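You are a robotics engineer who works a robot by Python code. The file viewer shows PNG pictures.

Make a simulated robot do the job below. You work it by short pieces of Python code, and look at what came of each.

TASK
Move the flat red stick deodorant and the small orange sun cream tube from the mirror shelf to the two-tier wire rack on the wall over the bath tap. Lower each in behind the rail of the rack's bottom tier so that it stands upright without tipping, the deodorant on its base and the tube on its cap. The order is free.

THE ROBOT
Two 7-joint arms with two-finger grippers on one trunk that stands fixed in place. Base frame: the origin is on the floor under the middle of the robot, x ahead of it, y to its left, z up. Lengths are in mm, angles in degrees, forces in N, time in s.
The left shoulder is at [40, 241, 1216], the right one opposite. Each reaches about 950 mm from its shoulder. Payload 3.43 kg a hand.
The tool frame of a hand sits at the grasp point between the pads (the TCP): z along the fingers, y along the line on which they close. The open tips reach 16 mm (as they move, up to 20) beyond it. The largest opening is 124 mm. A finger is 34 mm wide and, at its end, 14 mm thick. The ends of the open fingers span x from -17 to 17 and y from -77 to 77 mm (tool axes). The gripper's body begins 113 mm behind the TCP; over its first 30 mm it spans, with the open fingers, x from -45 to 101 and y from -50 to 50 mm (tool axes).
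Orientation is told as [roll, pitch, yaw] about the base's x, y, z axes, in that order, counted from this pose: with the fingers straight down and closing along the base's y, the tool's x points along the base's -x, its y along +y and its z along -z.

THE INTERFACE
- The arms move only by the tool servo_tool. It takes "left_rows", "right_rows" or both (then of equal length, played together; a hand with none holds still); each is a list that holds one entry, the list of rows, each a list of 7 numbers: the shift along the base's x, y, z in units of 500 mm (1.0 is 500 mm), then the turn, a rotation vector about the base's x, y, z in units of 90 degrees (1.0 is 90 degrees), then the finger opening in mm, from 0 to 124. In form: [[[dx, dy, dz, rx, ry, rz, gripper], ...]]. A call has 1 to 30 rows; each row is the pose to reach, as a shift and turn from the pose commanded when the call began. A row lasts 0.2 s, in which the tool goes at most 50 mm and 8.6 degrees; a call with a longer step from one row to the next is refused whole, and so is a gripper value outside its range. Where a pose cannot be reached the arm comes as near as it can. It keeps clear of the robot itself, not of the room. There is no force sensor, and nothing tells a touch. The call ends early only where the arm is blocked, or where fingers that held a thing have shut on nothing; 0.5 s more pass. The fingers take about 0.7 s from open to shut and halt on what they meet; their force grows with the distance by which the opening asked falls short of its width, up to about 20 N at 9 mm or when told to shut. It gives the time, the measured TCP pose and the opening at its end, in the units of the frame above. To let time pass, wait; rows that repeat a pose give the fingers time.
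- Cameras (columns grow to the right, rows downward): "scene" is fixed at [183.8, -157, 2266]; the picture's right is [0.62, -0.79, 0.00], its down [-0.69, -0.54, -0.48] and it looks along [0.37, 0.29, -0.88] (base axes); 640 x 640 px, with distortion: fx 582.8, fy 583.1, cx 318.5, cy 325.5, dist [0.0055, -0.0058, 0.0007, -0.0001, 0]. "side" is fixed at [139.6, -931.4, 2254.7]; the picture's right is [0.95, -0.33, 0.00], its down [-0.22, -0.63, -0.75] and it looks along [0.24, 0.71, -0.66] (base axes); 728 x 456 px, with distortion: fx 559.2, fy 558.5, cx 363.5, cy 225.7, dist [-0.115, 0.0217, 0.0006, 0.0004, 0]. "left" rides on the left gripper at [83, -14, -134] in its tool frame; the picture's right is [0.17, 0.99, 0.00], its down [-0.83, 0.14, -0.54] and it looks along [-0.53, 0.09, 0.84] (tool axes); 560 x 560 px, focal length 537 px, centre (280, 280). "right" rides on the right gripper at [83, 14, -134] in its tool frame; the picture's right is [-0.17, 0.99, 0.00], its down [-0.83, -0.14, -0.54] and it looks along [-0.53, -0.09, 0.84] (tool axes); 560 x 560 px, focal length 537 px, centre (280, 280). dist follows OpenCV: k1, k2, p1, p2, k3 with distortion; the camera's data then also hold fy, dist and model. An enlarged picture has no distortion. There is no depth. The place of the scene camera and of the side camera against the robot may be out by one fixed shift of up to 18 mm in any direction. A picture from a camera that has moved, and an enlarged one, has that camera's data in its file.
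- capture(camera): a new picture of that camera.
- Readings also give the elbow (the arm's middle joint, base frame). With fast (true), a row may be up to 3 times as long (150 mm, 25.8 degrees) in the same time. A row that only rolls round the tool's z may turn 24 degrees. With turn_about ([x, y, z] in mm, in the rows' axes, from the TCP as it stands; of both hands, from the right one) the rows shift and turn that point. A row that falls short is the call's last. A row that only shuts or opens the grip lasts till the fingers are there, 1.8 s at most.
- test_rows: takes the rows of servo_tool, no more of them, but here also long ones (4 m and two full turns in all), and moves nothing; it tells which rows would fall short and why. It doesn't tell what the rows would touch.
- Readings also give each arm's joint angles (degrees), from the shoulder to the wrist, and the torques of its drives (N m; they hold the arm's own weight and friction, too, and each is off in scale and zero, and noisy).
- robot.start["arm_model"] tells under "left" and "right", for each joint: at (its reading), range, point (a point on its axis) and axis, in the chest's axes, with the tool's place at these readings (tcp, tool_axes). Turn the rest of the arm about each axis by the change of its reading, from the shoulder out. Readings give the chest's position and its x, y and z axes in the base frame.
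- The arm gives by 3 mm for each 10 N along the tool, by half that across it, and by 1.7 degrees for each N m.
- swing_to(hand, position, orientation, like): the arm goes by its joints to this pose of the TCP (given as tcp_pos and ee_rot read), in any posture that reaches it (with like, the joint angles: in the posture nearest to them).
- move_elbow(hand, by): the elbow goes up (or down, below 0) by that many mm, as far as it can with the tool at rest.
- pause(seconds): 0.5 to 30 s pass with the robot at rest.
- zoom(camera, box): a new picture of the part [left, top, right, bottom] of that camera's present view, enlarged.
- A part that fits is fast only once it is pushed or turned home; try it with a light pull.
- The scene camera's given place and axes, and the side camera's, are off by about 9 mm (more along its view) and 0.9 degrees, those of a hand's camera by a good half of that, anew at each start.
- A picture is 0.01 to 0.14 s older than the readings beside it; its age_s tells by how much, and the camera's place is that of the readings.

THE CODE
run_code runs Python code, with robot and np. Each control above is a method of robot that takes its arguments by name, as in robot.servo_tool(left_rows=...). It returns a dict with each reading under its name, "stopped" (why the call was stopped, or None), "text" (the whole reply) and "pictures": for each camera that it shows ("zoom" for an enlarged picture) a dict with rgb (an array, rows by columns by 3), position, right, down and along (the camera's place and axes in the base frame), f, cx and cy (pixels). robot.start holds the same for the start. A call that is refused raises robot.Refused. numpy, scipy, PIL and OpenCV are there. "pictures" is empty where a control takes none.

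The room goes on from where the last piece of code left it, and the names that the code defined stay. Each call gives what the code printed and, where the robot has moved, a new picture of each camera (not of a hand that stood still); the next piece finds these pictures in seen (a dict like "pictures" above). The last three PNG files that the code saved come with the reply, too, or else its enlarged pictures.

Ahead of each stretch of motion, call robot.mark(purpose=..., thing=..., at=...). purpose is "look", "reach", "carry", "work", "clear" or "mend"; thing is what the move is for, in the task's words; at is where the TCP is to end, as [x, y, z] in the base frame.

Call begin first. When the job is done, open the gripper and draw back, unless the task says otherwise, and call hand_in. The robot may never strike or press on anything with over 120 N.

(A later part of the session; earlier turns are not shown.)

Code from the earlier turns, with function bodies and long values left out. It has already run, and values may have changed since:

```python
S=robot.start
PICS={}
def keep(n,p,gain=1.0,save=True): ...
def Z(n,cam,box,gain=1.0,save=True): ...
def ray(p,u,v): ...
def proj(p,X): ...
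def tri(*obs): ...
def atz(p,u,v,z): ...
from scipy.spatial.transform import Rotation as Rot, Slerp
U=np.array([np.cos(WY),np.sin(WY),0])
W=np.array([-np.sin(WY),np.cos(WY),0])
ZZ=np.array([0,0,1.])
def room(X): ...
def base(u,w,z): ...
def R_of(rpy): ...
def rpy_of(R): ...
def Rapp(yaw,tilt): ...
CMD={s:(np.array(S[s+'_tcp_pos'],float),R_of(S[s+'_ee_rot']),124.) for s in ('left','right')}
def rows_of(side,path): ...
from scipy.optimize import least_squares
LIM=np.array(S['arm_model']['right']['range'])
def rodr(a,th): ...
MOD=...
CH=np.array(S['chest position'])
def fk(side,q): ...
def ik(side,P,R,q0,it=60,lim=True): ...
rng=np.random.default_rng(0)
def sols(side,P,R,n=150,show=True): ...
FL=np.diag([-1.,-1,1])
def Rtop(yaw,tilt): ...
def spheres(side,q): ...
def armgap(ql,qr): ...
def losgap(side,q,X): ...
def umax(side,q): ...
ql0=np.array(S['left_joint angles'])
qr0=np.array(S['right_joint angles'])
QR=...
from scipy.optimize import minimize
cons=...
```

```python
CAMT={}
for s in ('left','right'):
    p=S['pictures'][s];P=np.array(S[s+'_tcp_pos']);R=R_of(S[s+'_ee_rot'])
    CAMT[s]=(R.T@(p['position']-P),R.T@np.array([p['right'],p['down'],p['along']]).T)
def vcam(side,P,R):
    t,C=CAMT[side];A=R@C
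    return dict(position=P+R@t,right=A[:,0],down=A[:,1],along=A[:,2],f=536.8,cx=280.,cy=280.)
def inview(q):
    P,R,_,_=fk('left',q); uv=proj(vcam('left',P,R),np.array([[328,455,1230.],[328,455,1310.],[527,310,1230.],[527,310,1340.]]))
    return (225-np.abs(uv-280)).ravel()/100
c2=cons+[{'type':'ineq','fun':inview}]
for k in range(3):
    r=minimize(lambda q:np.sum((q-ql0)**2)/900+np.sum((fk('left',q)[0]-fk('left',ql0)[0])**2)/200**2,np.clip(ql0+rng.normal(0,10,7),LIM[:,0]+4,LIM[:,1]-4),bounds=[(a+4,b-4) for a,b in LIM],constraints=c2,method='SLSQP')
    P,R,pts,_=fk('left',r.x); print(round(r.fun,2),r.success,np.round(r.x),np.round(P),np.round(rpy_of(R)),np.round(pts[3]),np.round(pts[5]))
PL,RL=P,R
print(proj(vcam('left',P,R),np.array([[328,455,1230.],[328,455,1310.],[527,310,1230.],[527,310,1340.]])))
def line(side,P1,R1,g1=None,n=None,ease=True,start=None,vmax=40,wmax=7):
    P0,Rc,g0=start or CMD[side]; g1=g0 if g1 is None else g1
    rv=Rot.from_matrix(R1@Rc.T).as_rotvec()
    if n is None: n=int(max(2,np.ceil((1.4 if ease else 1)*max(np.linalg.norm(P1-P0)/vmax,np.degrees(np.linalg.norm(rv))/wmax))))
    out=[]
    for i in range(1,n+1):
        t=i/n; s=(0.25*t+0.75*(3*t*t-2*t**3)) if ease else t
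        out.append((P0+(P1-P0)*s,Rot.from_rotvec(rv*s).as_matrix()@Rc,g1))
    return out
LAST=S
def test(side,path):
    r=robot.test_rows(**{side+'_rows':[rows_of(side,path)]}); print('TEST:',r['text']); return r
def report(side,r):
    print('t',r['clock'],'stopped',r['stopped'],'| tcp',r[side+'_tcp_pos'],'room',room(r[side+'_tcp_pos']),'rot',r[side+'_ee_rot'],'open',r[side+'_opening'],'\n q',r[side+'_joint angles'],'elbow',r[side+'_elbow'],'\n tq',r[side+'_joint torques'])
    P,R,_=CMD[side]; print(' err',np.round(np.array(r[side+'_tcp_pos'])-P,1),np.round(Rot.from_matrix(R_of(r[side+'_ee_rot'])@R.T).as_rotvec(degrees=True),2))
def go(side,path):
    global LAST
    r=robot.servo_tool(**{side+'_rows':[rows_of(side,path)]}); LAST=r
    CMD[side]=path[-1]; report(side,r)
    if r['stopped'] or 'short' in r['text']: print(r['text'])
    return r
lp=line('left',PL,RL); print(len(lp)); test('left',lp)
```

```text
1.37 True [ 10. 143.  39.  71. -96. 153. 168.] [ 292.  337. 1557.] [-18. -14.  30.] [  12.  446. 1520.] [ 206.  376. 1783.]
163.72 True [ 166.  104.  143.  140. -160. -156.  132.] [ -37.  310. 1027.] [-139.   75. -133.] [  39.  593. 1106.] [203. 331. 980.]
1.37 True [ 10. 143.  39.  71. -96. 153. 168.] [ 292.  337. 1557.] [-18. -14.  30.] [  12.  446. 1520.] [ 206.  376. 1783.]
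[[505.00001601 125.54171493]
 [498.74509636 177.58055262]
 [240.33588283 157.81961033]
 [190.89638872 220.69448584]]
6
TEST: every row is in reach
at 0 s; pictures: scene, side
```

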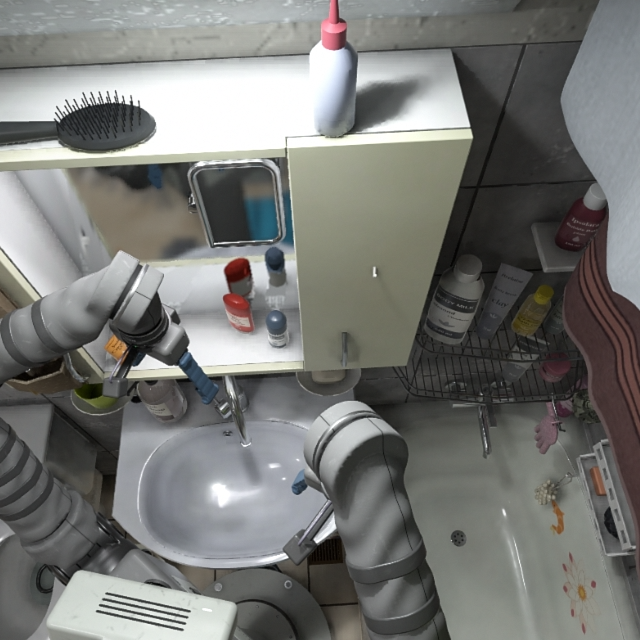

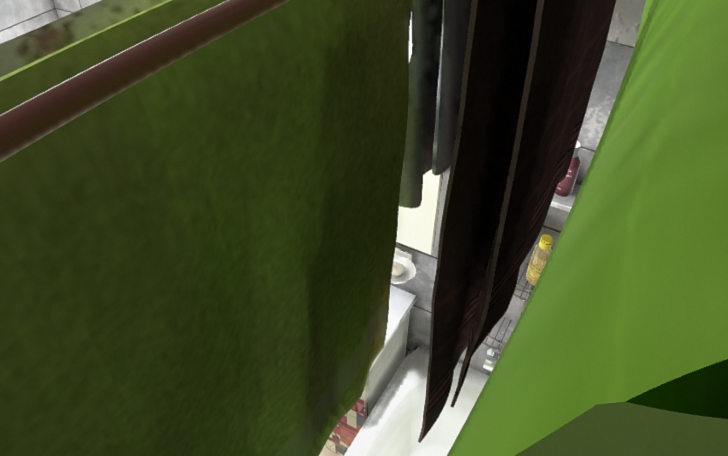

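```python
PL2=PL-25*U
lp=line('left',PL2,RL); t=test('left',lp)
if 'every row' in t['text']:
    robot.mark(purpose='clear',thing='left hand out of the way of the mirror shelf',at=PL2.tolist())
    r=go('left',lp)
    keep('l1',r['pictures']['left'],save=False);keep('sc1',r['pictures']['scene'],save=False)
    Z('z8','scene',[70,300,180,410])
    c=proj('l1',[328,455,1270]); x=int(min(c[0],505));y=int(max(c[1],55))
    Z('l1a','left',[x-55,y-55,x+55,y+55],1.2)
    c=proj('l1',[535,280,1290]); x=int(c[0]);y=int(c[1])
    Z('l1b','left',[x-100,y-100,x+100,y+100],1.2)
```

```text
TEST: every row is in reach
t 1.8 stopped None | tcp [269.3, 319.2, 1555.6] room [ 412.7   64.2 1555.6] rot [-18.0, -13.3, 30.1] open 123.9 
 q [12.9, 143.7, 38.7, 73.8, -93.0, 153.0, 170.7] elbow [-4.6, 439.4, 1523.3] 
 tq [2.52, 9.61, 3.96, -4.57, -0.13, -0.09, 0.0]
 err [-3.5 -1.3 -1.3] [ 0.2   0.38 -0.15]
Traceback (most recent call last):
  File "code12", line 7, in <module>
    keep('l1',r['pictures']['left'],save=False);keep('sc1',r['pictures']['scene'],save=False)
              ~~~~~~~~~~~~~^^^^^^^^
KeyError: 'left'
at 2 s; pictures: scene, left, side
```

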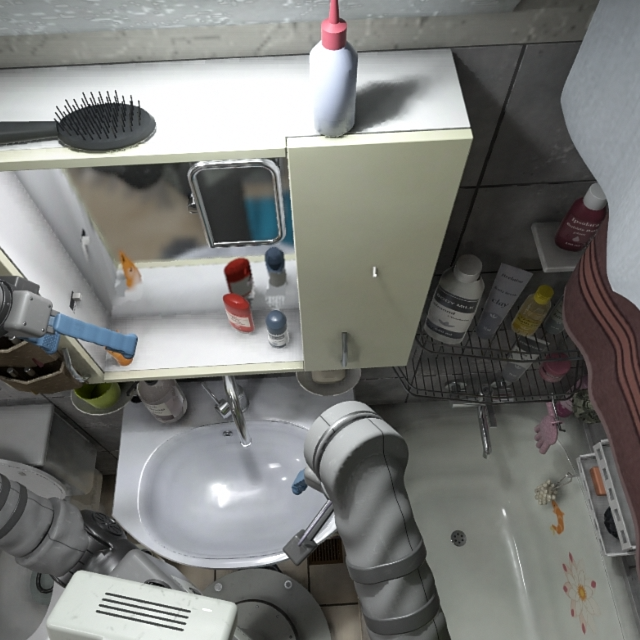

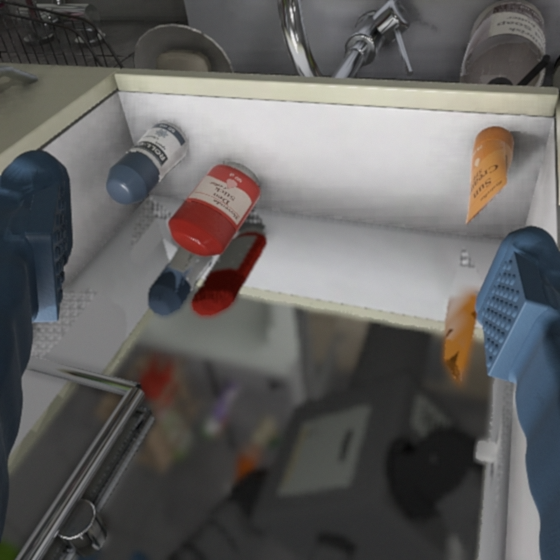

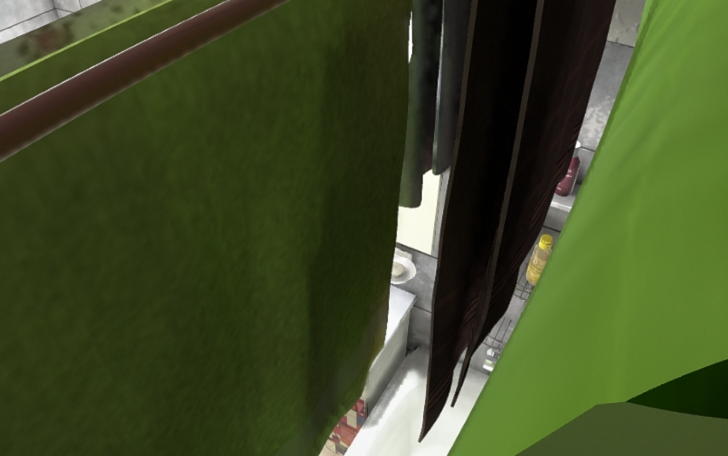

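```python
keep('l1',seen['left'],save=False);keep('sc1',seen['scene'],save=False)
Z('z8','scene',[70,300,180,410])
Z('l1a','left',[440,115,560,235],1.2)
Z('l1b','left',[90,70,290,270],1.2)
r=robot.capture(camera='left');print(r['text'])
```

```text
taken
at 2 s; pictures: z8.png, l1a.png, l1b.png
```

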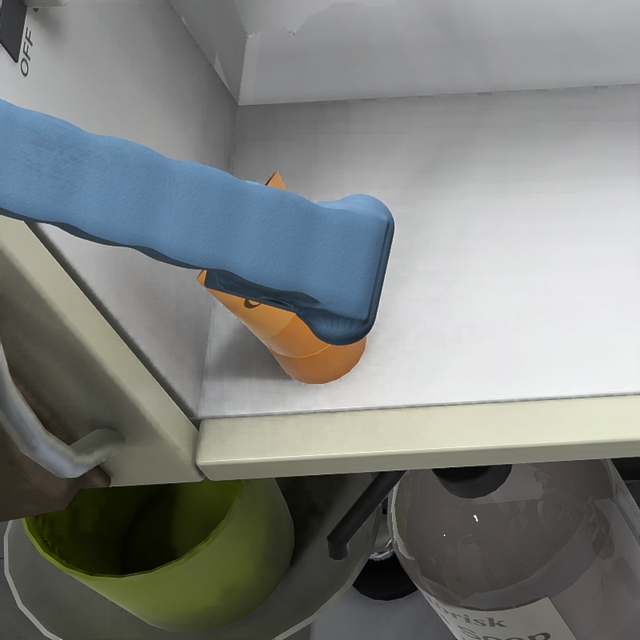

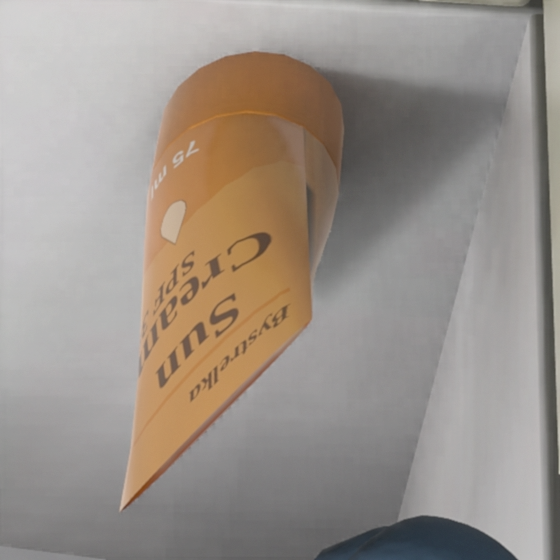

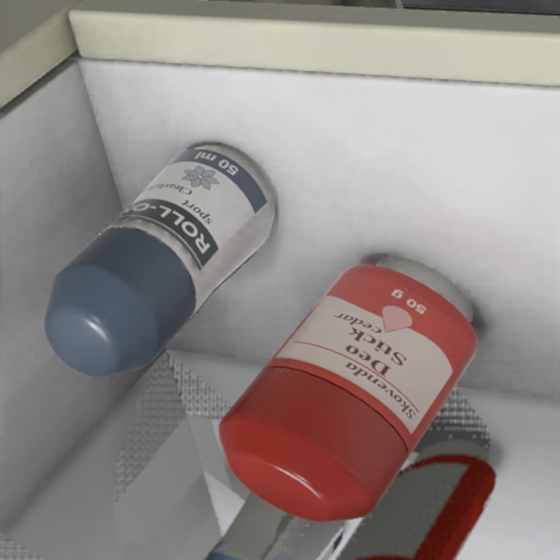

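```python
def camname(n):
    if n.startswith('z') or n.startswith('sc') or n=='s_scene': return 'scene'
    if n.startswith('sd') or n=='s_side': return 'side'
    return 'left' if (n[0]=='l' or n=='s_left') else 'right'
def posekey(n):
    c=camname(n)
    if c in('scene','side'): return None
    if n.startswith('s_'): return c[0]+'0'
    return n.rstrip('abcdefghijk')
OBS={}
def ob(name,*o): OBS.setdefault(name,{}).update({a:(b,c) for a,b,c in o})
ob('shR',('z4',572,497),('l0a',48,137),('l1b',80,59))
ob('shRf',('z4',575,545),('l0a',28,103),('l1b',69,12))
ob('shL',('z8',199,418),('l1a',535,12))
ob('drop',('z4',183,280),('l0a',420,252),('l1b',388,332))
ob('50g',('z4',193,305),('l0a',422,214),('l1b',409,300))
ob('flower',('z4',407,400),('l0a',197,191),('l1b',200,177))
ob('crimpA',('z8',197,278),('l1a',311,320))
ob('crimpB',('z8',277,172),('l1a',120,511))
ob('tdrop',('z5',308,293),('l1a',172,244))
for n,a,b in [('w2b',(353,235),(162,230)),('w2f',(215,96),(190,428)),('w3b',(316,262),(206,224)),('w3f',(171,118),(237,433)),('w4b',(279,286),(251,221)),('w4f',(126,138),(285,438)),('w5b',(240,307),(297,220)),('w5f',(82,158),(333,443)),('w6b',(204,331),(342,216)),('w6f',(40,179),(381,448)),('w7b',(168,353),(387,214)),('w8b',(131,375),(433,214)),('cab',(385,494),(124,265))]: ob(n,('r0b',*a),('z3',*b))
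for n,a,b in [('t2f',(267,164),(285,179)),('t3f',(198,191),(341,184)),('t4f',(129,218),(397,189)),('t5f',(61,243),(454,194))]: ob(n,('r0d',*a),('z3',*b))
for n,a,b in [('75cond',(233,273),(358,392)),('condL',(262,441),(378,275)),('condR',(182,450),(467,302))]: ob(n,('r0a',*a),('z2',*b))
ob('drain',('s_right',186,138),('s_scene',458,538))
ob('overflow',('s_left',312,81),('z7',441,214))
CORR={c:np.zeros(6) for c in('scene','side','left','right')};PC={}
def corrected(n,CO=None,PCo=None):
    CO=CO or CORR;PCo=PC if PCo is None else PCo
    p=dict(PICS[n]);A=np.array([p['right'],p['down'],p['along']]).T
    x=CO[camname(n)]+PCo.get(posekey(n),0)
    A2=A@Rot.from_rotvec(x[3:],degrees=True).as_matrix()
    p.update(position=p['position']+A@x[:3],right=A2[:,0],down=A2[:,1],along=A2[:,2]);return p
C=corrected
def ctri(*obs): return tri(*[(C(a),b,c) for a,b,c in obs])
def qproj(p,X):
    if 'dist' in p: return proj(p,X)
    d=X-p['position'];z=d@p['along'];return np.array([p['cx']+p['f']*(d@p['right'])/z,p['cy']+p['f']*(d@p['down'])/z])
PTS={};KNOWN=[]
def BA(show=True):
    global CORR,PC
    names=[n for n in OBS if len(OBS[n])>=2];cams=list(CORR)
    pics=sorted({a for n in names for a in OBS[n]}|{k[0] for k in KNOWN});pk=sorted({posekey(a) for a in pics}-{None})
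    X0=[ctri(*[(a,*b) for a,b in OBS[n].items()])[0] for n in names]
    x0=np.r_[np.concatenate([CORR[c] for c in cams]),np.zeros(6*len(pk)),np.concatenate(X0)]
    sig={'scene':[6,6,10,.6,.6,.6],'side':[6,6,10,.6,.6,.6],'left':[3,3,3,.35,.35,.35],'right':[3,3,3,.35,.35,.35]}
    def un(x):
        return {c:x[6*i:6*i+6] for i,c in enumerate(cams)},{k:x[24+6*i:30+6*i] for i,k in enumerate(pk)},x[24+6*len(pk):].reshape(-1,3)
    def res(x,det=False):
        CO,P_,X=un(x);cp={a:corrected(a,CO,P_) for a in pics};r=[];D={}
        for n,Xi in zip(names,X):
            for a,uv in OBS[n].items():
                e=qproj(cp[a],Xi)-uv;r.append(e/1.5);D.setdefault(n,[]).append(round(float(np.linalg.norm(e)),1))
        for a,uv,Xk,s in KNOWN: r.append((qproj(cp[a],Xk)-uv)/s)
        if det: return D
        return np.concatenate(r+[CO[c]/sig[c] for c in cams]+[P_[k]/[.5,.5,.5,.08,.08,.08] for k in pk])
    s=least_squares(res,x0,loss='soft_l1',f_scale=2)
    CORR,PC,X=un(s.x);D=res(s.x,True)
    for n,Xi in zip(names,X):
        PTS[n]=Xi
        if show: print(n,np.round(Xi,1),'room',room(Xi),D[n])
    print({c:np.round(v,2).tolist() for c,v in CORR.items()})
BA()
d=PTS['crimpB']-PTS['crimpA'];print('crimp',np.linalg.norm(d),np.degrees(np.arctan2(d[1],d[0])),(PTS['crimpB']+PTS['crimpA'])/2)
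```

```text
shR [ 532.6  162.  1245.2] room [ 508.2 -227.2 1245.2] [1.0, 0.9, 0.2]
shRf [ 520.9  151.6 1242.7] room [ 492.6 -227.3 1242.7] [1.3, 1.7, 1.2]
shL [ 279.7  455.  1239.3] room [ 509.6  159.9 1239.3] [0.1, 0.0]
drop [ 501.2  300.3 1288.9] room [ 575.2 -102.2 1288.9] [1.0, 1.7, 1.5]
50g [ 502.2  300.3 1268.5] room [ 576.  -102.8 1268.5] [0.9, 0.4, 1.1]
flower [ 519.1  220.4 1268.1] room [ 536.4 -174.2 1268.1] [0.3, 0.2, 0.2]
crimpA [ 302.7  437.1 1329.7] room [ 515.2  131.3 1329.7] [0.9, 0.4]
crimpB [ 343.7  444.7 1331.5] room [ 551.1  110.1 1331.5] [1.0, 0.5]
tdrop [ 326.6  430.9 1288.5] room [ 529.2  110.9 1288.5] [0.0, 0.0]
w2b [801.4  39.2 955.4] room [ 630.6 -496.2  955.4] [0.0, 0.0]
w2f [732.9 -20.1 955.1] room [ 540.  -496.   955.1] [0.1, 0.1]
w3b [814.7  25.5 956.6] room [ 631.6 -515.3  956.6] [0.6, 0.6]
w3f [742.1 -36.8 957.2] room [ 535.9 -514.6  957.2] [0.3, 0.3]
w4b [827.6  11.2 956.6] room [ 632.  -534.5  956.6] [0.2, 0.2]
w4f [752.8 -53.8 956. ] room [ 532.9 -534.5  956. ] [0.0, 0.0]
w5b [841.2  -3.8 954.4] room [ 632.4 -554.8  954.4] [0.1, 0.1]
w5f [763.4 -70.7 955.4] room [ 529.8 -554.1  955.4] [0.2, 0.2]
w6b [854.6 -18.  954.4] room [ 633.1 -574.3  954.4] [0.1, 0.1]
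w6f [773.3 -87.3 956.2] room [ 526.3 -573.2  956.2] [0.5, 0.5]
w7b [867.4 -32.6 954. ] room [ 633.2 -593.7  954. ] [0.2, 0.2]
w8b [878.7 -48.1 955.3] room [ 631.6 -612.8  955.3] [0.8, 0.8]
cab [ 648.7   -1.  1239.6] room [ 489.  -426.3 1239.6] [0.7, 0.9]
t2f [ 731.2  -20.8 1195.4] room [ 538.2 -495.4 1195.4] [0.0, 0.0]
t3f [ 741.8  -37.4 1194.9] room [ 535.3 -514.9 1194.9] [0.0, 0.1]
t4f [ 752.2  -54.2 1194.8] room [ 532.1 -534.4 1194.8] [0.6, 0.8]
t5f [ 763.5  -71.2 1193.5] room [ 529.5 -554.6 1193.5] [0.9, 1.2]
75cond [ 897.7 -177.2  989.8] room [ 561.2 -722.7  989.8] [0.1, 0.1]
condL [ 893.5 -140.8 1161.8] room [ 582.  -692.5 1161.8] [0.3, 0.3]
condR [ 920.7 -203.3 1150.7] room [ 561.5 -757.5 1150.7] [0.3, 0.3]
drain [ 672.9 -324.9  294.1] room [ 294.7 -686.6  294.1] [0.2, 0.3]
overflow [392.7 310.4 854.9] room [500.  -23.4 854.9] [0.1, 0.1]
{'scene': [0.86, 2.34, -11.44, -0.06, -0.27, 0.53], 'side': [0.0, -0.0, -0.0, 0.0, -0.0, 0.0], 'left': [-2.57, 0.05, 1.28, -0.45, -0.26, 0.15], 'right': [1.85, 0.26, -0.08, 0.02, 0.07, -0.23]}
crimp 41.72022958179881 10.38771908461623 [ 323.17050364  440.89843106 1330.55381209]
at 2 s; pictures: none, as the robot has not moved
```

```python
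ob('labTR',('l0a',342,322),('l1b',275,356),('z4',251,247))
ob('labTL',('l0a',491,333),('l1b',413,434),('z4',121,201))
ob('labBR',('l0a',350,241),('l1b',327,294),('z4',264,303))
ob('labBL',('l0a',486,254),('l1b',453,368))
BA(False)
for n in('labTR','labTL','labBR','labBL','drop','shR'):print(n,np.round(PTS[n],1))
for a,b in(('labTR','labTL'),('labBR','labBL')):
    d=PTS[b]-PTS[a];print(np.linalg.norm(d),np.degrees(np.arctan2(d[1],d[0]))-90)
print('top',ctri(('z4',180,140),('l0a',413,442),('l1b',298,482)),'rollon',ctri(('z4',412,235),('l0a',166,395),('l1b',85,338)))
qlnow=np.array(LAST['left_joint angles'])
Gd=np.array([514,304,1326.])
Rp=Rtop(20,15);Pp=Gd-Rtop(17,15)[:,2]*85
cand=[q for q in sols('right',Pp,Rp,200,False) if q[5]>0]
for q in cand: print(np.round(q),np.round(fk('right',q)[2][3]))
qp,e=ik('right',Pp,Rp,[135,-18,-93,92,-152,95,75]);print(np.round(qp),e)
for t in np.linspace(0,1,11):
    q=qr0+(qp-qr0)*t;P,R,pts,_=fk('right',q);print(np.round(P),np.round(R[:,2],2),'umax',round(umax('right',q)),'gap',round(armgap(qlnow,q)),np.round(pts[5]))
```

```text
{'scene': [-0.05, 3.24, -13.25, -0.02, -0.24, 0.49], 'side': [-0.0, 0.0, 0.0, -0.0, -0.0, -0.0], 'left': [-3.06, 0.22, 1.74, -0.39, -0.22, 0.13], 'right': [1.76, 0.1, -0.15, 0.03, 0.07, -0.24]}
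labTR [ 513.1  277.2 1318.2]
labTL [ 503.   325.7 1316.3]
labBR [ 513.2  277.2 1279.7]
labBL [ 503.   325.2 1279.5]
drop [ 500.2  300.  1289.7]
shR [ 532.   162.  1245.5]
49.617064638961516 11.772757831637065
49.06818288361188 11.961938610545147
top (array([ 517. ,  305.4, 1352.9]), [0.5, 2.0, 1.8]) rollon (array([ 539.1,  228.7, 1340.4]), [1.1, 0.6, 1.7])
[107. -20. -68.  97. 163. 132.  32.] [ 357.  -90. 1326.]
[ 144.  -14.  -94.   97. -142.   89.   80.] [ 246. -123. 1496.]
[ 167.  -19. -110.   97. -116.   61.   98.] [ 128.  -97. 1542.]
[ 138.  -14.  -90.   97. -150.   97.   74.] 3.1622053445733336e-05
[ 327.  -94. 1489.] [-0. -0. -1.] umax 264 gap 257 [ 327.  -93. 1734.]
[ 362.  -85. 1465.] [ 0.12 -0.15 -0.98] umax 297 gap 238 [ 333.  -49. 1706.]
[ 396.  -72. 1447.] [ 0.25 -0.26 -0.93] umax 326 gap 189 [ 335.   -7. 1675.]
[ 428.  -52. 1433.] [ 0.39 -0.34 -0.86] umax 350 gap 142 [ 333.   31. 1642.]
[ 455.  -25. 1421.] [ 0.53 -0.38 -0.76] umax 380 gap 100 [ 326.   67. 1608.]
[ 478.   11. 1412.] [ 0.66 -0.36 -0.66] umax 433 gap 64 [ 316.   99. 1573.]
[ 492.   55. 1402.] [ 0.78 -0.29 -0.56] umax 482 gap 40 [ 302.  127. 1539.]
[ 497.  106. 1391.] [ 0.87 -0.18 -0.46] umax 521 gap 33 [ 284.  151. 1505.]
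[ 490.  163. 1379.] [ 0.92 -0.03 -0.38] umax 549 gap 43 [ 263.  171. 1472.]
[ 470.  222. 1364.] [ 0.94  0.14 -0.31] umax 561 gap 66 [ 239.  187. 1440.]
[ 435.  280. 1348.] [ 0.91  0.33 -0.26] umax 559 gap 65 [ 213.  199. 1411.]
at 2 s; pictures: none, as the robot has not moved
```

```python
def bestq2(P,R,q0):
    f=lambda q:np.r_[(fk('right',q)[0]-P)/300,Rot.from_matrix(fk('right',q)[1]@R.T).as_rotvec()]
    r=minimize(lambda q:-q[1]/20,ik('right',P,R,q0,lim=False)[0],constraints=[{'type':'eq','fun':f}],method='SLSQP',options=dict(maxiter=200,ftol=1e-9));return r.x
Gd=np.array([516,304,1326.])
for yaw in (12,15,18):
    for tilt in (10,15,20): print(yaw,tilt,np.round(bestq2(Gd,Rtop(yaw,tilt),qp),1))
def boxd(c,lo,hi):
    d=np.maximum(np.maximum(lo-c,c-hi),0);return np.linalg.norm(d,axis=1)
BOX={'cab':([488,-428,1222],[650,-226,1830]),'handle':([462,-310,1280],[490,-290,1410]),'shelf':([490,-230,1222],[650,180,1245]),'lwall':([490,158,1222],[650,180,1830]),'rollon':([535,-202,1240],[580,-158,1345]),'basin':([150,-330,700],[650,250,900]),'tap':([400,-120,900],[620,-20,1130]),'dish':([510,-350,990],[650,-210,1060])}
def envgap(q,side='right',skip=()):
    a,ra=spheres(side,q);c=np.c_[a@U,a@W,a[:,2]]
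    g={k:(boxd(c,np.array(lo),np.array(hi))-ra).min() for k,(lo,hi) in BOX.items() if k not in skip};k=min(g,key=g.get);return g[k],k
ts=np.linspace(0,1,13)[1:-1]
def qpath(d,t): return qr0+(qp-qr0)*t+4*t*(1-t)*d
def cost(d):
    Ps=np.array([fk('right',qpath(d,t))[0] for t in np.linspace(0,1,13)]);return np.sum(np.diff(Ps,axis=0)**2)/1e4+np.sum(d**2)/1500
def con(d):
    o=[]
    for t in ts:
        q=qpath(d,t);o+=[envgap(q,skip=('rollon',))[0]-45,armgap(qlnow,q)-45,fk('right',q)[2][5][0]-215];o+=list((q-LIM[:,0]-0)*3)+list((LIM[:,1]-q)*3)
    return np.array(o)/100
r=minimize(cost,np.zeros(7),constraints=[{'type':'ineq','fun':con}],method='SLSQP',options=dict(maxiter=100));dq=r.x;print(r.success,np.round(dq))
for t in np.linspace(0,1,11):
    q=qpath(dq,t);P,R,pts,_=fk('right',q);print(np.round(q),np.round(P),np.round(R[:,2],2),envgap(q),'gap',round(armgap(qlnow,q)),np.round(pts[5]))
```

```text
12 10 [ 122.5  -21.5  -90.    81.5 -172.1  106.5   62.9]
12 15 [ 125.4  -21.4  -90.    79.1 -162.4  102.7   62.9]
12 20 [ 127.8  -21.4  -90.    76.  -153.4   99.5   61.7]
15 10 [ 122.2  -19.5  -90.    84.1 -171.2  103.1   64.3]
15 15 [ 125.1  -19.4  -90.    81.6 -161.5   99.3   64.1]
15 20 [ 127.5  -19.4  -90.    78.6 -152.4   96.2   62.6]
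18 10 [ 121.8  -17.5  -90.    86.5 -170.3   99.5   65.6]
18 15 [ 124.7  -17.4  -90.    84.  -160.6   95.9   65.1]
18 20 [ 127.1  -17.5  -90.    80.9 -151.5   92.8   63.3]
True [ 1.  1. 11.  4.  9. -1. -0.]
[ 162.   17. -110.   69. -100.  164.  153.] [ 327.  -94. 1489.] [-0. -0. -1.] (np.float64(224.30869040280174), 'cab') gap 257 [ 327.  -93. 1734.]
[ 160.   14. -104.   73. -102.  157.  145.] [ 335.  -68. 1470.] [ 0.11 -0.11 -0.99] (np.float64(204.9503536545817), 'cab') gap 232 [ 308.  -42. 1712.]
[ 158.   12.  -99.   77. -104.  150.  137.] [ 347.  -41. 1452.] [ 0.24 -0.18 -0.95] (np.float64(192.96056841705524), 'cab') gap 182 [ 289.    2. 1686.]
[ 156.    9.  -95.   81. -108.  143.  129.] [ 363.  -12. 1437.] [ 0.37 -0.21 -0.9 ] (np.float64(156.93188434129618), 'handle') gap 137 [ 271.   40. 1658.]
[ 154.    6.  -92.   84. -112.  136.  121.] [ 380.   21. 1424.] [ 0.51 -0.21 -0.84] (np.float64(108.91896697208), 'handle') gap 100 [ 256.   73. 1629.]
[ 151.    3.  -89.   87. -116.  129.  113.] [ 398.   58. 1412.] [ 0.63 -0.18 -0.75] (np.float64(76.83097840406778), 'handle') gap 71 [ 243.  101. 1597.]
[ 149.   -0.  -88.   89. -122.  123.  105.] [ 413.   98. 1401.] [ 0.74 -0.11 -0.66] (np.float64(41.71274081507304), 'cab') gap 52 [ 232.  125. 1564.]
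[ 146.   -4.  -87.   92. -128.  116.   97.] [ 426.  141. 1391.] [ 0.82 -0.03 -0.57] (np.float64(55.13790031100406), 'cab') gap 44 [ 225.  147. 1529.]
[ 144.   -7.  -87.   94. -134.  110.   89.] [ 435.  186. 1379.] [ 0.88  0.08 -0.46] (np.float64(67.37587380753239), 'rollon') gap 49 [ 219.  167. 1492.]
[ 141.  -10.  -88.   95. -142.  103.   81.] [ 439.  233. 1365.] [ 0.91  0.2  -0.36] (np.float64(49.54164419581788), 'cab') gap 68 [ 215.  184. 1453.]
[ 138.  -14.  -90.   97. -150.   97.   74.] [ 435.  280. 1348.] [ 0.91  0.33 -0.26] (np.float64(29.225972777977596), 'rollon') gap 65 [ 213.  199. 1411.]
at 2 s; pictures: none, as the robot has not moved
```

```python
def resample(side,dense,n=None,vmax=42,wmax=7.5,ease=0.6):
    P0,Rc,g0=CMD[side];pts=[(P0,Rc,g0)]+list(dense)
    ds=[max(np.linalg.norm(b[0]-a[0])/vmax,Rot.from_matrix(b[1]@a[1].T).magnitude()*180/np.pi/wmax,1e-6) for a,b in zip(pts,pts[1:])]
    s=np.r_[0,np.cumsum(ds)]
    if n is None: n=int(np.ceil(s[-1]+2.2))
    v=np.ones(n);v[0]=v[-1]=0.3
    if n>3: v[1]=v[-2]=0.65
    tt=np.cumsum(v)/v.sum()*s[-1];tt[-1]=s[-1]
    sl=Slerp(s,Rot.from_matrix([p[1] for p in pts]));Ps=np.array([p[0] for p in pts]);gs=[p[2] for p in pts]
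    return [(np.array([np.interp(t,s,Ps[:,k]) for k in range(3)]),sl(t).as_matrix(),gs[min(len(gs)-1,np.searchsorted(s,t))]) for t in tt]
def stepinfo(side,path):
    pts=[CMD[side]]+path
    print('rows',len(path),'max step',round(max(np.linalg.norm(b[0]-a[0]) for a,b in zip(pts,pts[1:])),1),round(max(Rot.from_matrix(b[1]@a[1].T).magnitude()*180/np.pi for a,b in zip(pts,pts[1:])),1))
Rp=Rtop(15,15);Pp=Gd-Rtop(14,15)[:,2]*80
qp,e=ik('right',Pp,Rp,[132,-18,-90,92,-152,95,75]);print(np.round(qp),np.round(fk('right',qp)[2][5]))
dense=[(*fk('right',qpath(dq,t))[:2],72.) for t in np.linspace(0,1,61)[1:]];dense[-1]=(Pp,Rp,72.)
path1=resample('right',dense);stepinfo('right',path1);print(np.round(rows_of('right',path1)[-1],2))
t=test('right',path1)
t=test('right',path1+[(Gd,Rtop(14,15),72.)])
```

```text
[ 139.  -18.  -90.   92. -150.  101.   72.] [ 212.  224. 1410.]
rows 28 max step 19.7 7.3
[ 0.23  0.76 -0.29  1.16  0.25 -1.55 72.  ]
TEST: right hand would fall short: row 26, 27, 28 (row 26: the arm would meet the robot's body; short by 17.0 mm and 6.0 degrees; another posture of the arm reaches the last pose)
TEST: right hand would fall short: row 26, 27, 28, 29 (row 26: the arm would meet the robot's body; short by 17.0 mm and 6.0 degrees; another posture of the arm reaches the last pose)
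at 2 s; pictures: scene, side
```

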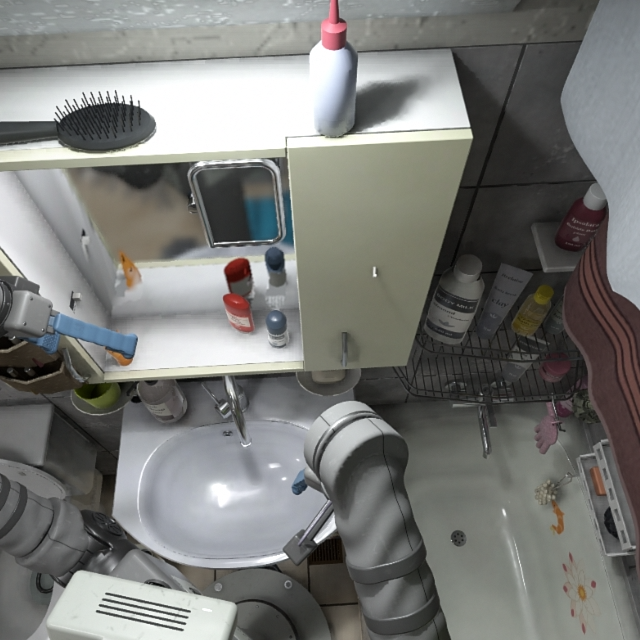

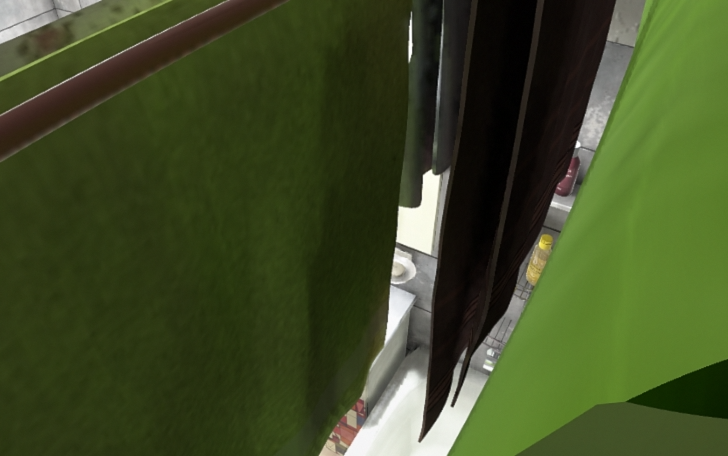

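```python
def mkpath(yaw,back,tilt,dscale=1.0,ay=14):
    global qp
    Rp=Rtop(yaw,tilt);Pp=Gd-Rtop(ay,tilt)[:,2]*back
    qp,e=ik('right',Pp,Rp,[132,-18,-90,92,-152,95,75])
    dense=[(*fk('right',qpath(dq*dscale,t))[:2],72.) for t in np.linspace(0,1,61)[1:]];dense[-1]=(Pp,Rp,72.)
    return resample('right',dense,n=27)
for yaw,back,tilt in [(20,70,15),(24,70,15),(20,70,10),(16,60,10),(15,60,15)]:
    p=mkpath(yaw,back,tilt);print(yaw,back,tilt,np.round(qp))
    t=test('right',p+[(Gd-Rtop(14,tilt)[:,2]*30,Rtop(16,tilt),72.),(Gd,Rtop(15,tilt),72.),(Gd+ZZ*15,Rtop(15,tilt),72.)])
for yaw,back,tilt,q3 in [(20,90,15,-90),(20,90,15,-75),(30,110,15,-90),(30,110,15,-75),(35,140,15,-80)]:
    Rp=Rtop(yaw,tilt);Pp=Gd-Rtop((yaw+14)/2,tilt)[:,2]*back
    f=lambda q:np.r_[(fk('right',q)[0]-Pp)/300,Rot.from_matrix(fk('right',q)[1]@Rp.T).as_rotvec(),(q[2]-q3)/100]
    q1=least_squares(f,qp).x
    print(yaw,back,np.round(q1),min(envgap(qr0+(q1-qr0)*t) for t in np.linspace(0,1,31)),min(armgap(qlnow,qr0+(q1-qr0)*t) for t in np.linspace(0,1,31)))
```

```text
20 70 15 [ 136.  -15.  -90.   94. -152.   96.   72.]
TEST: right hand would fall short: row 25 (row 25: the arm would meet the robot's body; short by 21.0 mm and 346.0 degrees; another posture of the arm reaches the last pose)
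24 70 15 [ 134.  -12.  -89.   97. -153.   93.   72.]
TEST: right hand would fall short: row 25 (row 25: the arm would meet the robot's body; short by 21.0 mm and 340.0 degrees; another posture of the arm reaches the last pose)
20 70 10 [ 137.  -15.  -93.   97. -157.   97.   78.]
TEST: right hand would fall short: row 25, 28, 29, 30 (row 25: the arm would meet the robot's body; short by 21.0 mm and 348.0 degrees; another posture of the arm reaches the last pose)
16 60 10 [ 137.  -18.  -94.   93. -156.   99.   77.]
TEST: right hand would fall short: row 24, 25, 26, 27, 28, 29, 30 (row 24: the arm would meet the robot's body; short by 12.0 mm and 4.0 degrees; another posture of the arm reaches the last pose)
15 60 15 [ 137.  -18.  -92.   89. -151.   99.   72.]
TEST: right hand would fall short: row 24, 25, 26 (row 24: the arm would meet the robot's body; short by 7.0 mm and 2.0 degrees; another posture of the arm reaches the last pose)
20 90 [ 139.  -14.  -90.   97. -149.   96.   74.] (np.float64(-22.0), 'cab') 33.063688896962475
20 90 [ 118.  -16.  -75.   97. -180.  121.   48.] (np.float64(-22.0), 'cab') 39.210831063802345
30 110 [ 140.   -6.  -90.  106. -146.   85.   78.] (np.float64(-22.0), 'cab') 64.3605787640686
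30 110 [ 119.   -8.  -75.  106. -169.  108.   54.] (np.float64(-22.0), 'cab') 64.62893480374419
35 140 [ 130.   -2.  -80.  113. -155.   94.   67.] (np.float64(-11.784728966590547), 'cab') 76.56904301846868
at 2 s; pictures: scene, side
```

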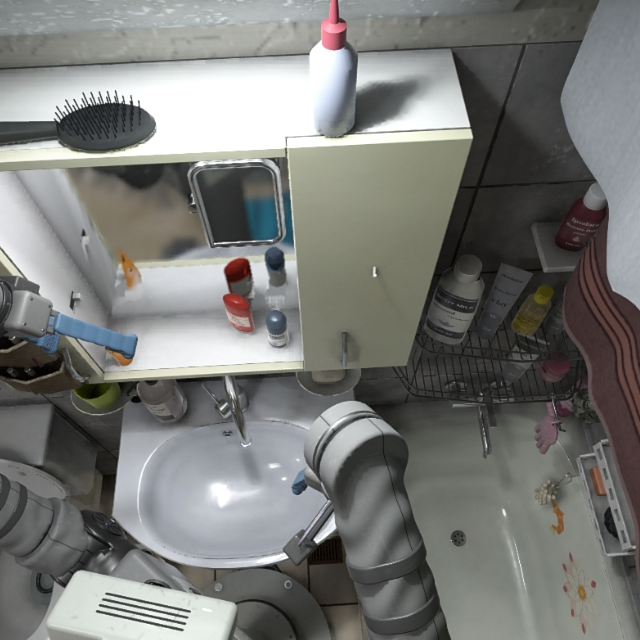

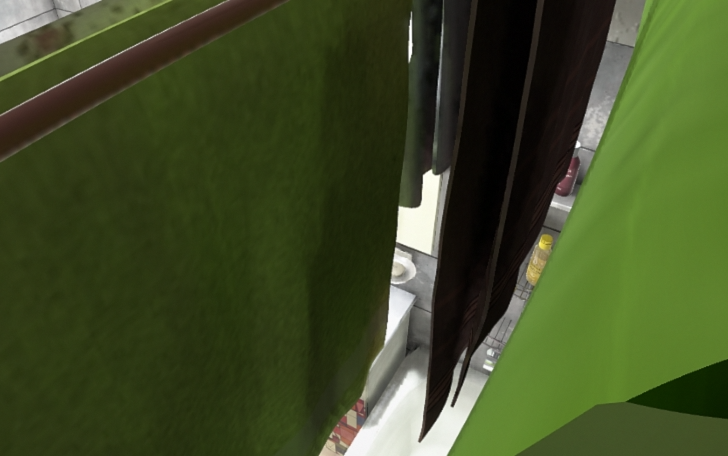

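```python
def ikq3(P,R,q3,q0):
    f=lambda q:np.r_[(fk('right',q)[0]-P)/300,Rot.from_matrix(fk('right',q)[1]@R.T).as_rotvec(),(q[2]-q3)/100]
    return least_squares(f,np.array(q0,float)).x
Rp=Rtop(15,15);Pp=Gd-Rtop(14,15)[:,2]*70
qp=ikq3(Pp,Rp,-84,[132,-18,-90,92,-152,95,75]);print(np.round(qp),np.round(fk('right',qp)[2][[3,5]]))
def two(qm): return [qr0+(qm-qr0)*t for t in np.linspace(0,1,9)]+[qm+(qp-qm)*t for t in np.linspace(0,1,6)[1:]]
qm0=qr0+(qp-qr0)*0.65
def con(qm):
    o=[]
    for q in two(qm)[1:-2]: o+=[envgap(q,skip=('rollon',))[0]-55,armgap(qlnow,q)-45,fk('right',q)[2][5][0]-225]
    return np.array(o)/100
r=minimize(lambda q:np.sum((q-qm0)**2)/1500,qm0,constraints=[{'type':'ineq','fun':con}],method='SLSQP',options=dict(maxiter=100));qm=r.x;print(r.success,np.round(qm))
for q in two(qm):
    P,R,pts,_=fk('right',q);print(np.round(q),np.round(P),np.round(R[:,2],2),round(envgap(q)[0]),envgap(q)[1],'gap',round(armgap(qlnow,q)),np.round(pts[5]),np.round(pts[3]))
Pm,Rm=fk('right',qm)[:2];print(proj(vcam('right',Pm,Rm),Gd))
```

```text
[ 128.  -18.  -84.   91. -165.  112.   61.] [[ 304.  -97. 1428.]
 [ 222.  226. 1408.]]
False [ 140.   -6.  -93.   83. -142.  130.   93.]
[ 162.   17. -110.   69. -100.  164.  153.] [ 327.  -94. 1489.] [-0. -0. -1.] 224 cab gap 257 [ 327.  -93. 1734.] [ 162. -320. 1553.]
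[ 159.   14. -108.   71. -105.  160.  145.] [ 358.  -84. 1467.] [ 0.09 -0.12 -0.99] 192 cab gap 245 [ 337.  -54. 1710.] [ 178. -302. 1551.]
[ 156.   11. -106.   73. -111.  155.  138.] [ 387.  -73. 1448.] [ 0.18 -0.23 -0.96] 162 cab gap 202 [ 343.  -17. 1683.] [ 194. -283. 1547.]
[ 154.    9. -103.   74. -116.  151.  130.] [ 415.  -58. 1432.] [ 0.28 -0.31 -0.91] 137 cab gap 161 [ 346.   18. 1655.] [ 209. -265. 1541.]
[ 151.    6. -101.   76. -121.  147.  123.] [ 440.  -39. 1418.] [ 0.39 -0.37 -0.85] 119 cab gap 122 [ 346.   51. 1626.] [ 224. -246. 1534.]
[ 148.    3.  -99.   78. -126.  143.  115.] [ 463.  -15. 1406.] [ 0.49 -0.39 -0.78] 85 handle gap 86 [ 342.   82. 1596.] [ 238. -228. 1525.]
[ 146.   -0.  -97.   80. -132.  139.  108.] [ 482.   15. 1395.] [ 0.6  -0.39 -0.7 ] 34 handle gap 56 [ 335.  110. 1567.] [ 251. -209. 1515.]
[ 143.   -3.  -95.   81. -137.  134.  100.] [ 496.   50. 1385.] [ 0.7  -0.35 -0.62] -6 handle gap 35 [ 324.  136. 1537.] [ 262. -191. 1504.]
[ 140.   -6.  -93.   83. -142.  130.   93.] [ 504.   90. 1376.] [ 0.79 -0.28 -0.54] -22 cab gap 24 [ 310.  159. 1509.] [ 273. -173. 1491.]
[ 138.   -8.  -91.   85. -147.  126.   87.] [ 505.  127. 1368.] [ 0.85 -0.2  -0.48] -12 cab gap 25 [ 296.  177. 1486.] [ 281. -157. 1480.]
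[ 135.  -11.  -89.   86. -151.  123.   80.] [ 501.  166. 1360.] [ 0.9  -0.11 -0.42] 18 rollon gap 34 [ 280.  192. 1464.] [ 289. -142. 1468.]
[ 133.  -13.  -88.   88. -156.  119.   74.] [ 490.  207. 1354.] [ 0.93  0.   -0.37] 12 cab gap 49 [ 262.  206. 1443.] [ 295. -127. 1455.]
[ 131.  -16.  -86.   89. -160.  115.   67.] [ 473.  248. 1348.] [ 0.94  0.12 -0.31] 26 cab gap 68 [ 243.  217. 1424.] [ 300. -112. 1441.]
[ 128.  -18.  -84.   91. -165.  112.   61.] [ 450.  288. 1344.] [ 0.93  0.25 -0.26] 19 rollon gap 69 [ 222.  226. 1408.] [ 304.  -97. 1428.]
[109.88072462 677.8941514 ]
at 2 s; pictures: none, as the robot has not moved
```

```python
def con(qm):
    o=[]
    for q in two(qm)[1:-2]: o+=[envgap(q,skip=('rollon',))[0]-50,armgap(qlnow,q)-40,fk('right',q)[2][5][0]-218]
    return np.array(o)/100
r=minimize(lambda q:np.sum((q-qm0)**2)/1500,np.array([142,-2,-82,92,-130,122,95.]),constraints=[{'type':'ineq','fun':con}],method='SLSQP',options=dict(maxiter=200));qm=r.x;print(r.success,np.round(qm))
for q in two(qm):
    P,R,pts,_=fk('right',q);print(np.round(q),np.round(P),np.round(R[:,2],2),round(envgap(q)[0]),envgap(q)[1],'gap',round(armgap(qlnow,q)),np.round(pts[5]),np.round(pts[3]))
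Pm,Rm=fk('right',qm)[:2];print(proj(vcam('right',Pm,Rm),Gd))
```

```text
True [ 142.   -7.  -86.   95. -137.  135.   94.]
[ 162.   17. -110.   69. -100.  164.  153.] [ 327.  -94. 1489.] [-0. -0. -1.] 224 cab gap 257 [ 327.  -93. 1734.] [ 162. -320. 1553.]
[ 159.   14. -107.   73. -105.  160.  145.] [ 346.  -79. 1463.] [ 0.07 -0.13 -0.99] 192 cab gap 235 [ 329.  -46. 1705.] [ 176. -301. 1552.]
[ 157.   11. -104.   76. -109.  157.  138.] [ 364.  -62. 1440.] [ 0.16 -0.24 -0.96] 166 cab gap 183 [ 326.   -3. 1674.] [ 190. -281. 1549.]
[ 154.    8. -101.   79. -114.  153.  131.] [ 380.  -43. 1418.] [ 0.25 -0.33 -0.91] 150 cab gap 135 [ 318.   37. 1641.] [ 204. -262. 1544.]
[ 152.    5.  -98.   82. -118.  150.  123.] [ 393.  -21. 1399.] [ 0.36 -0.38 -0.85] 133 handle gap 92 [ 305.   73. 1608.] [ 217. -242. 1538.]
[ 150.    2.  -95.   86. -123.  146.  116.] [ 404.    6. 1381.] [ 0.47 -0.4  -0.79] 91 handle gap 59 [ 289.  103. 1574.] [ 229. -222. 1530.]
[ 147.   -1.  -92.   89. -128.  142.  109.] [ 410.   37. 1364.] [ 0.58 -0.38 -0.72] 58 handle gap 40 [ 268.  129. 1542.] [ 240. -203. 1522.]
[ 145.   -4.  -89.   92. -132.  139.  102.] [ 411.   72. 1348.] [ 0.68 -0.32 -0.66] 50 cab gap 40 [ 245.  150. 1510.] [ 250. -184. 1512.]
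[ 142.   -7.  -86.   95. -137.  135.   94.] [ 405.  110. 1333.] [ 0.76 -0.23 -0.61] 53 cab gap 57 [ 218.  166. 1481.] [ 260. -165. 1500.]
[ 139.   -9.  -86.   94. -142.  131.   88.] [ 424.  144. 1333.] [ 0.83 -0.14 -0.54] 44 rollon gap 58 [ 221.  179. 1466.] [ 271. -151. 1487.]
[ 137.  -12.  -85.   93. -148.  126.   81.] [ 438.  180. 1335.] [ 0.88 -0.05 -0.48] 34 rollon gap 62 [ 223.  191. 1452.] [ 281. -137. 1473.]
[ 134.  -14.  -85.   92. -154.  121.   74.] [ 448.  216. 1337.] [ 0.91  0.05 -0.41] 50 cab gap 69 [ 224.  203. 1437.] [ 290. -124. 1459.]
[ 131.  -16.  -84.   92. -159.  117.   68.] [ 452.  252. 1340.] [ 0.93  0.15 -0.33] 45 rollon gap 78 [ 224.  215. 1422.] [ 297. -110. 1443.]
[ 128.  -18.  -84.   91. -165.  112.   61.] [ 450.  288. 1344.] [ 0.93  0.25 -0.26] 19 rollon gap 69 [ 222.  226. 1408.] [ 304.  -97. 1428.]
[-91.32972386 440.88708243]
at 2 s; pictures: none, as the robot has not moved
```

```python
def swing(side,P,R,like):
    global LAST
    r=robot.swing_to(hand=side,position=np.round(P,2).tolist(),orientation=np.round(rpy_of(R),3).tolist(),like=np.round(like,1).tolist());LAST=r
    CMD[side]=(P,R,CMD[side][2]);report(side,r);return r
robot.mark(purpose='reach',thing='flat red stick deodorant',at=Gd.tolist())
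r=swing('right',Pm,Rm,qm);print(r['text'][:300])
dense=[(*fk('right',qm+(qp-qm)*t)[:2],72.) for t in np.linspace(0,1,31)[1:]];dense[-1]=(Pp,Rp,72.)
path=resample('right',dense);stepinfo('right',path)
t=test('right',path+line('right',Gd,Rtop(14,15),start=path[-1]))
if 'every row' in t['text'] and np.linalg.norm(np.array(r['right_tcp_pos'])-Pm)<6:
    r=go('right',path)
```

```text
t 3.7 stopped None | tcp [404.1, 110.3, 1333.2] room [ 377.3 -181.9 1333.2] rot [-34.8, 42.8, 117.9] open 123.8 
 q [143.0, -7.2, -87.1, 95.3, -135.0, 133.5, 95.4] elbow [253.8, -167.7, 1502.9] 
 tq [12.18, 10.9, 6.04, -5.66, -1.24, -0.57, -0.12]
 err [-0.7 -0.   0.3] [-0.03 -0.22  0.2 ]
clock: 3.7
left_tcp_pos: [269.3, 319.1, 1555.6]
left_ee_rot: [-18.0, -13.4, 30.1]
left_opening: 123.9
left_joint angles: [12.9, 143.8, 38.6, 73.8, -93.0, 153.1, 170.6]
left_joint torques: [2.28, 8.58, 4.63, -4.19, 0.01, -0.26, 0.1]
left_elbow: [-4.6, 439.4, 1523.3]
right_tcp_pos: [404.1, 110.3, 1333
rows 10 max step 24.2 7.4
TEST: right hand would fall short: row 8, 13 (row 8: the arm would meet the robot's body; short by 9.0 mm and 3.0 degrees; another posture of the arm reaches the last pose)
at 4 s; pictures: scene, right, side
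```

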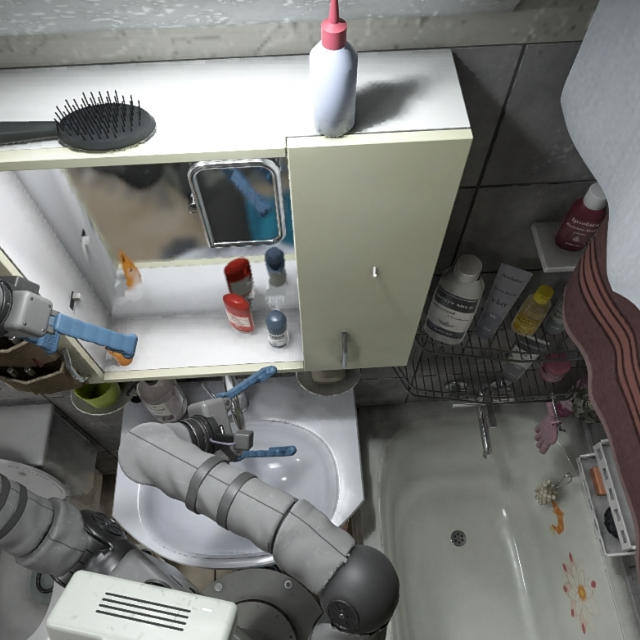

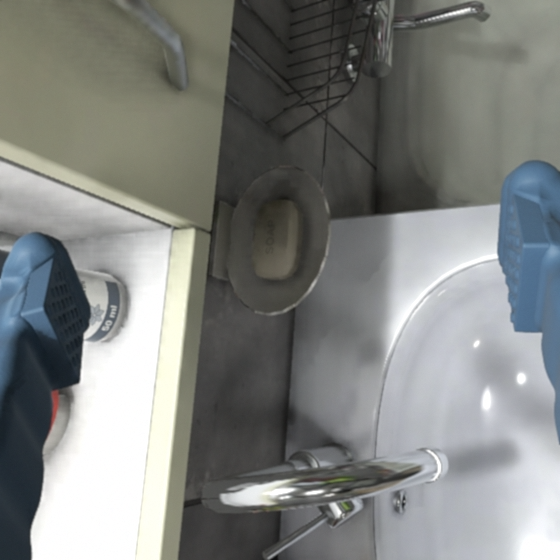

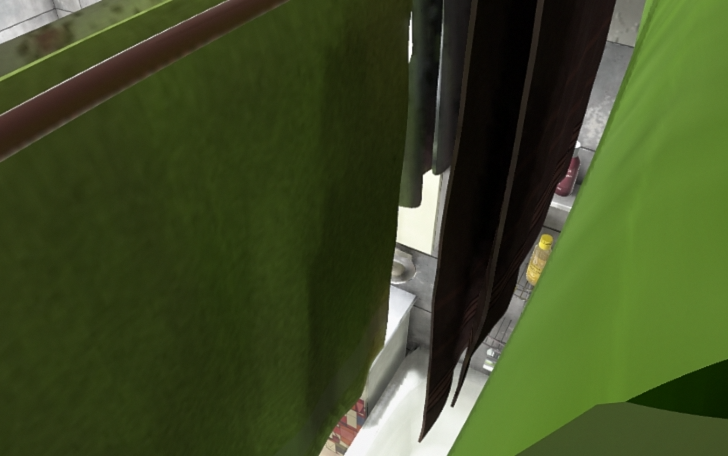

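```python
keep('r1',seen['right'],save=False);keep('sc2',seen['scene'],save=False)
Z('r1a','right',[220,0,380,160],1.9)
Z('r1b','right',[70,200,230,360],1.2)
Z('z9','scene',[200,345,320,465],1.0)
```

```text
at 4 s; pictures: r1a.png, r1b.png, z9.png
```

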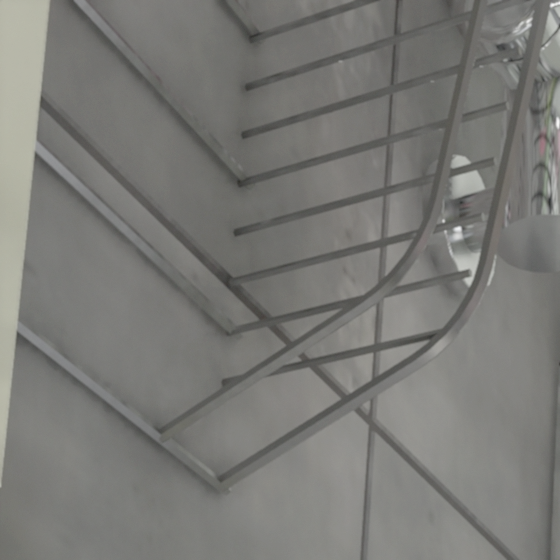

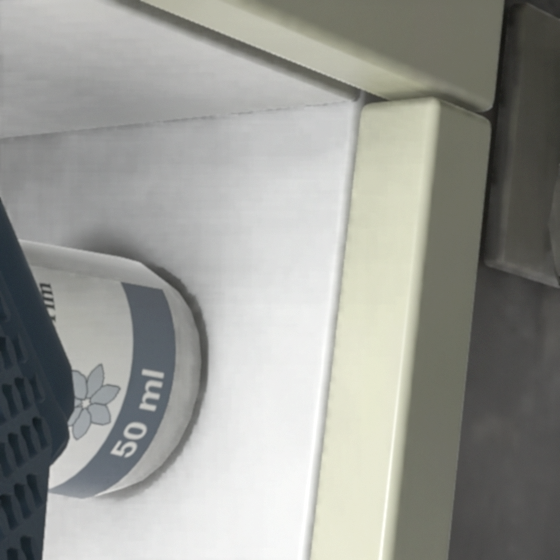

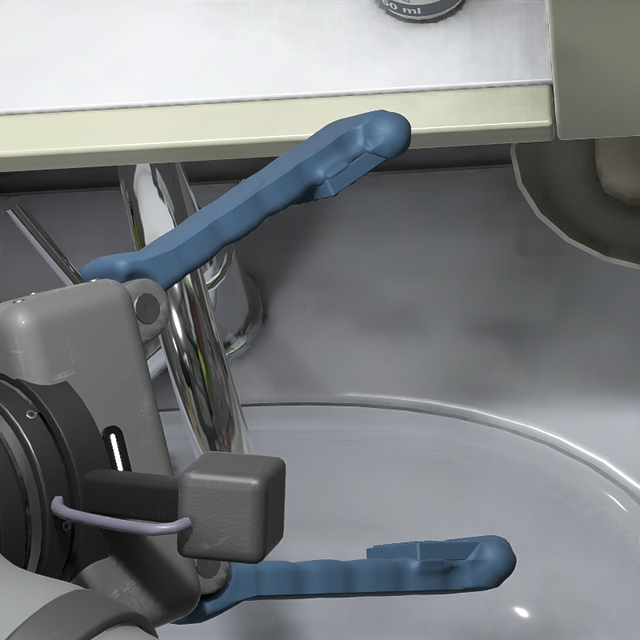

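```python
qnow=np.array(LAST['right_joint angles'])
def appr(yawp,back,yawg,tilt):
    Rp=Rtop(yawp,tilt);Pp=Gd-Rtop(yawg,tilt)[:,2]*back
    q1=ikq3(Pp,Rp,-86,qp)
    dense=[(*fk('right',qm+(q1-qm)*t)[:2],72.) for t in np.linspace(0,1,31)[1:]];dense[-1]=(Pp,Rp,72.)
    path=resample('right',dense)
    p2=line('right',Gd,Rtop(yawg,tilt),start=path[-1],n=4)
    return path,p2+[(Gd+ZZ*15,Rtop(yawg,tilt),72.)]
for a in [(18,70,16,15),(20,70,17,15),(22,70,18,15),(22,70,20,15),(20,70,15,8),(20,70,17,8),(20,70,15,20),(20,70,15,0)]:
    p,p2=appr(*a);print(a,len(p));test('right',p+p2)
```

```text
(18, 70, 16, 15) 11
TEST: every row is in reach
(20, 70, 17, 15) 11
TEST: every row is in reach
(22, 70, 18, 15) 11
TEST: every row is in reach
(22, 70, 20, 15) 11
TEST: every row is in reach
(20, 70, 15, 8) 11
TEST: right hand would fall short: row 13, 14, 15, 16 (row 13: the arm would meet the robot's body; short by 7.0 mm and 1.0 degrees; another posture of the arm reaches the last pose)
(20, 70, 17, 8) 11
TEST: right hand would fall short: row 15 (row 15: the arm would meet the robot's body; short by 12.0 mm and 1.0 degrees; another posture of the arm reaches the last pose)
(20, 70, 15, 20) 11
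TEST: every row is in reach
(20, 70, 15, 0) 12
TEST: right hand would fall short: row 9, 10, 11, 12, 13, 14, 15, 16, 17 (row 9: the arm would meet the robot's body; short by 9.0 mm and 3.0 degrees; another posture of the arm reaches the last pose)
at 4 s; pictures: scene, side
```

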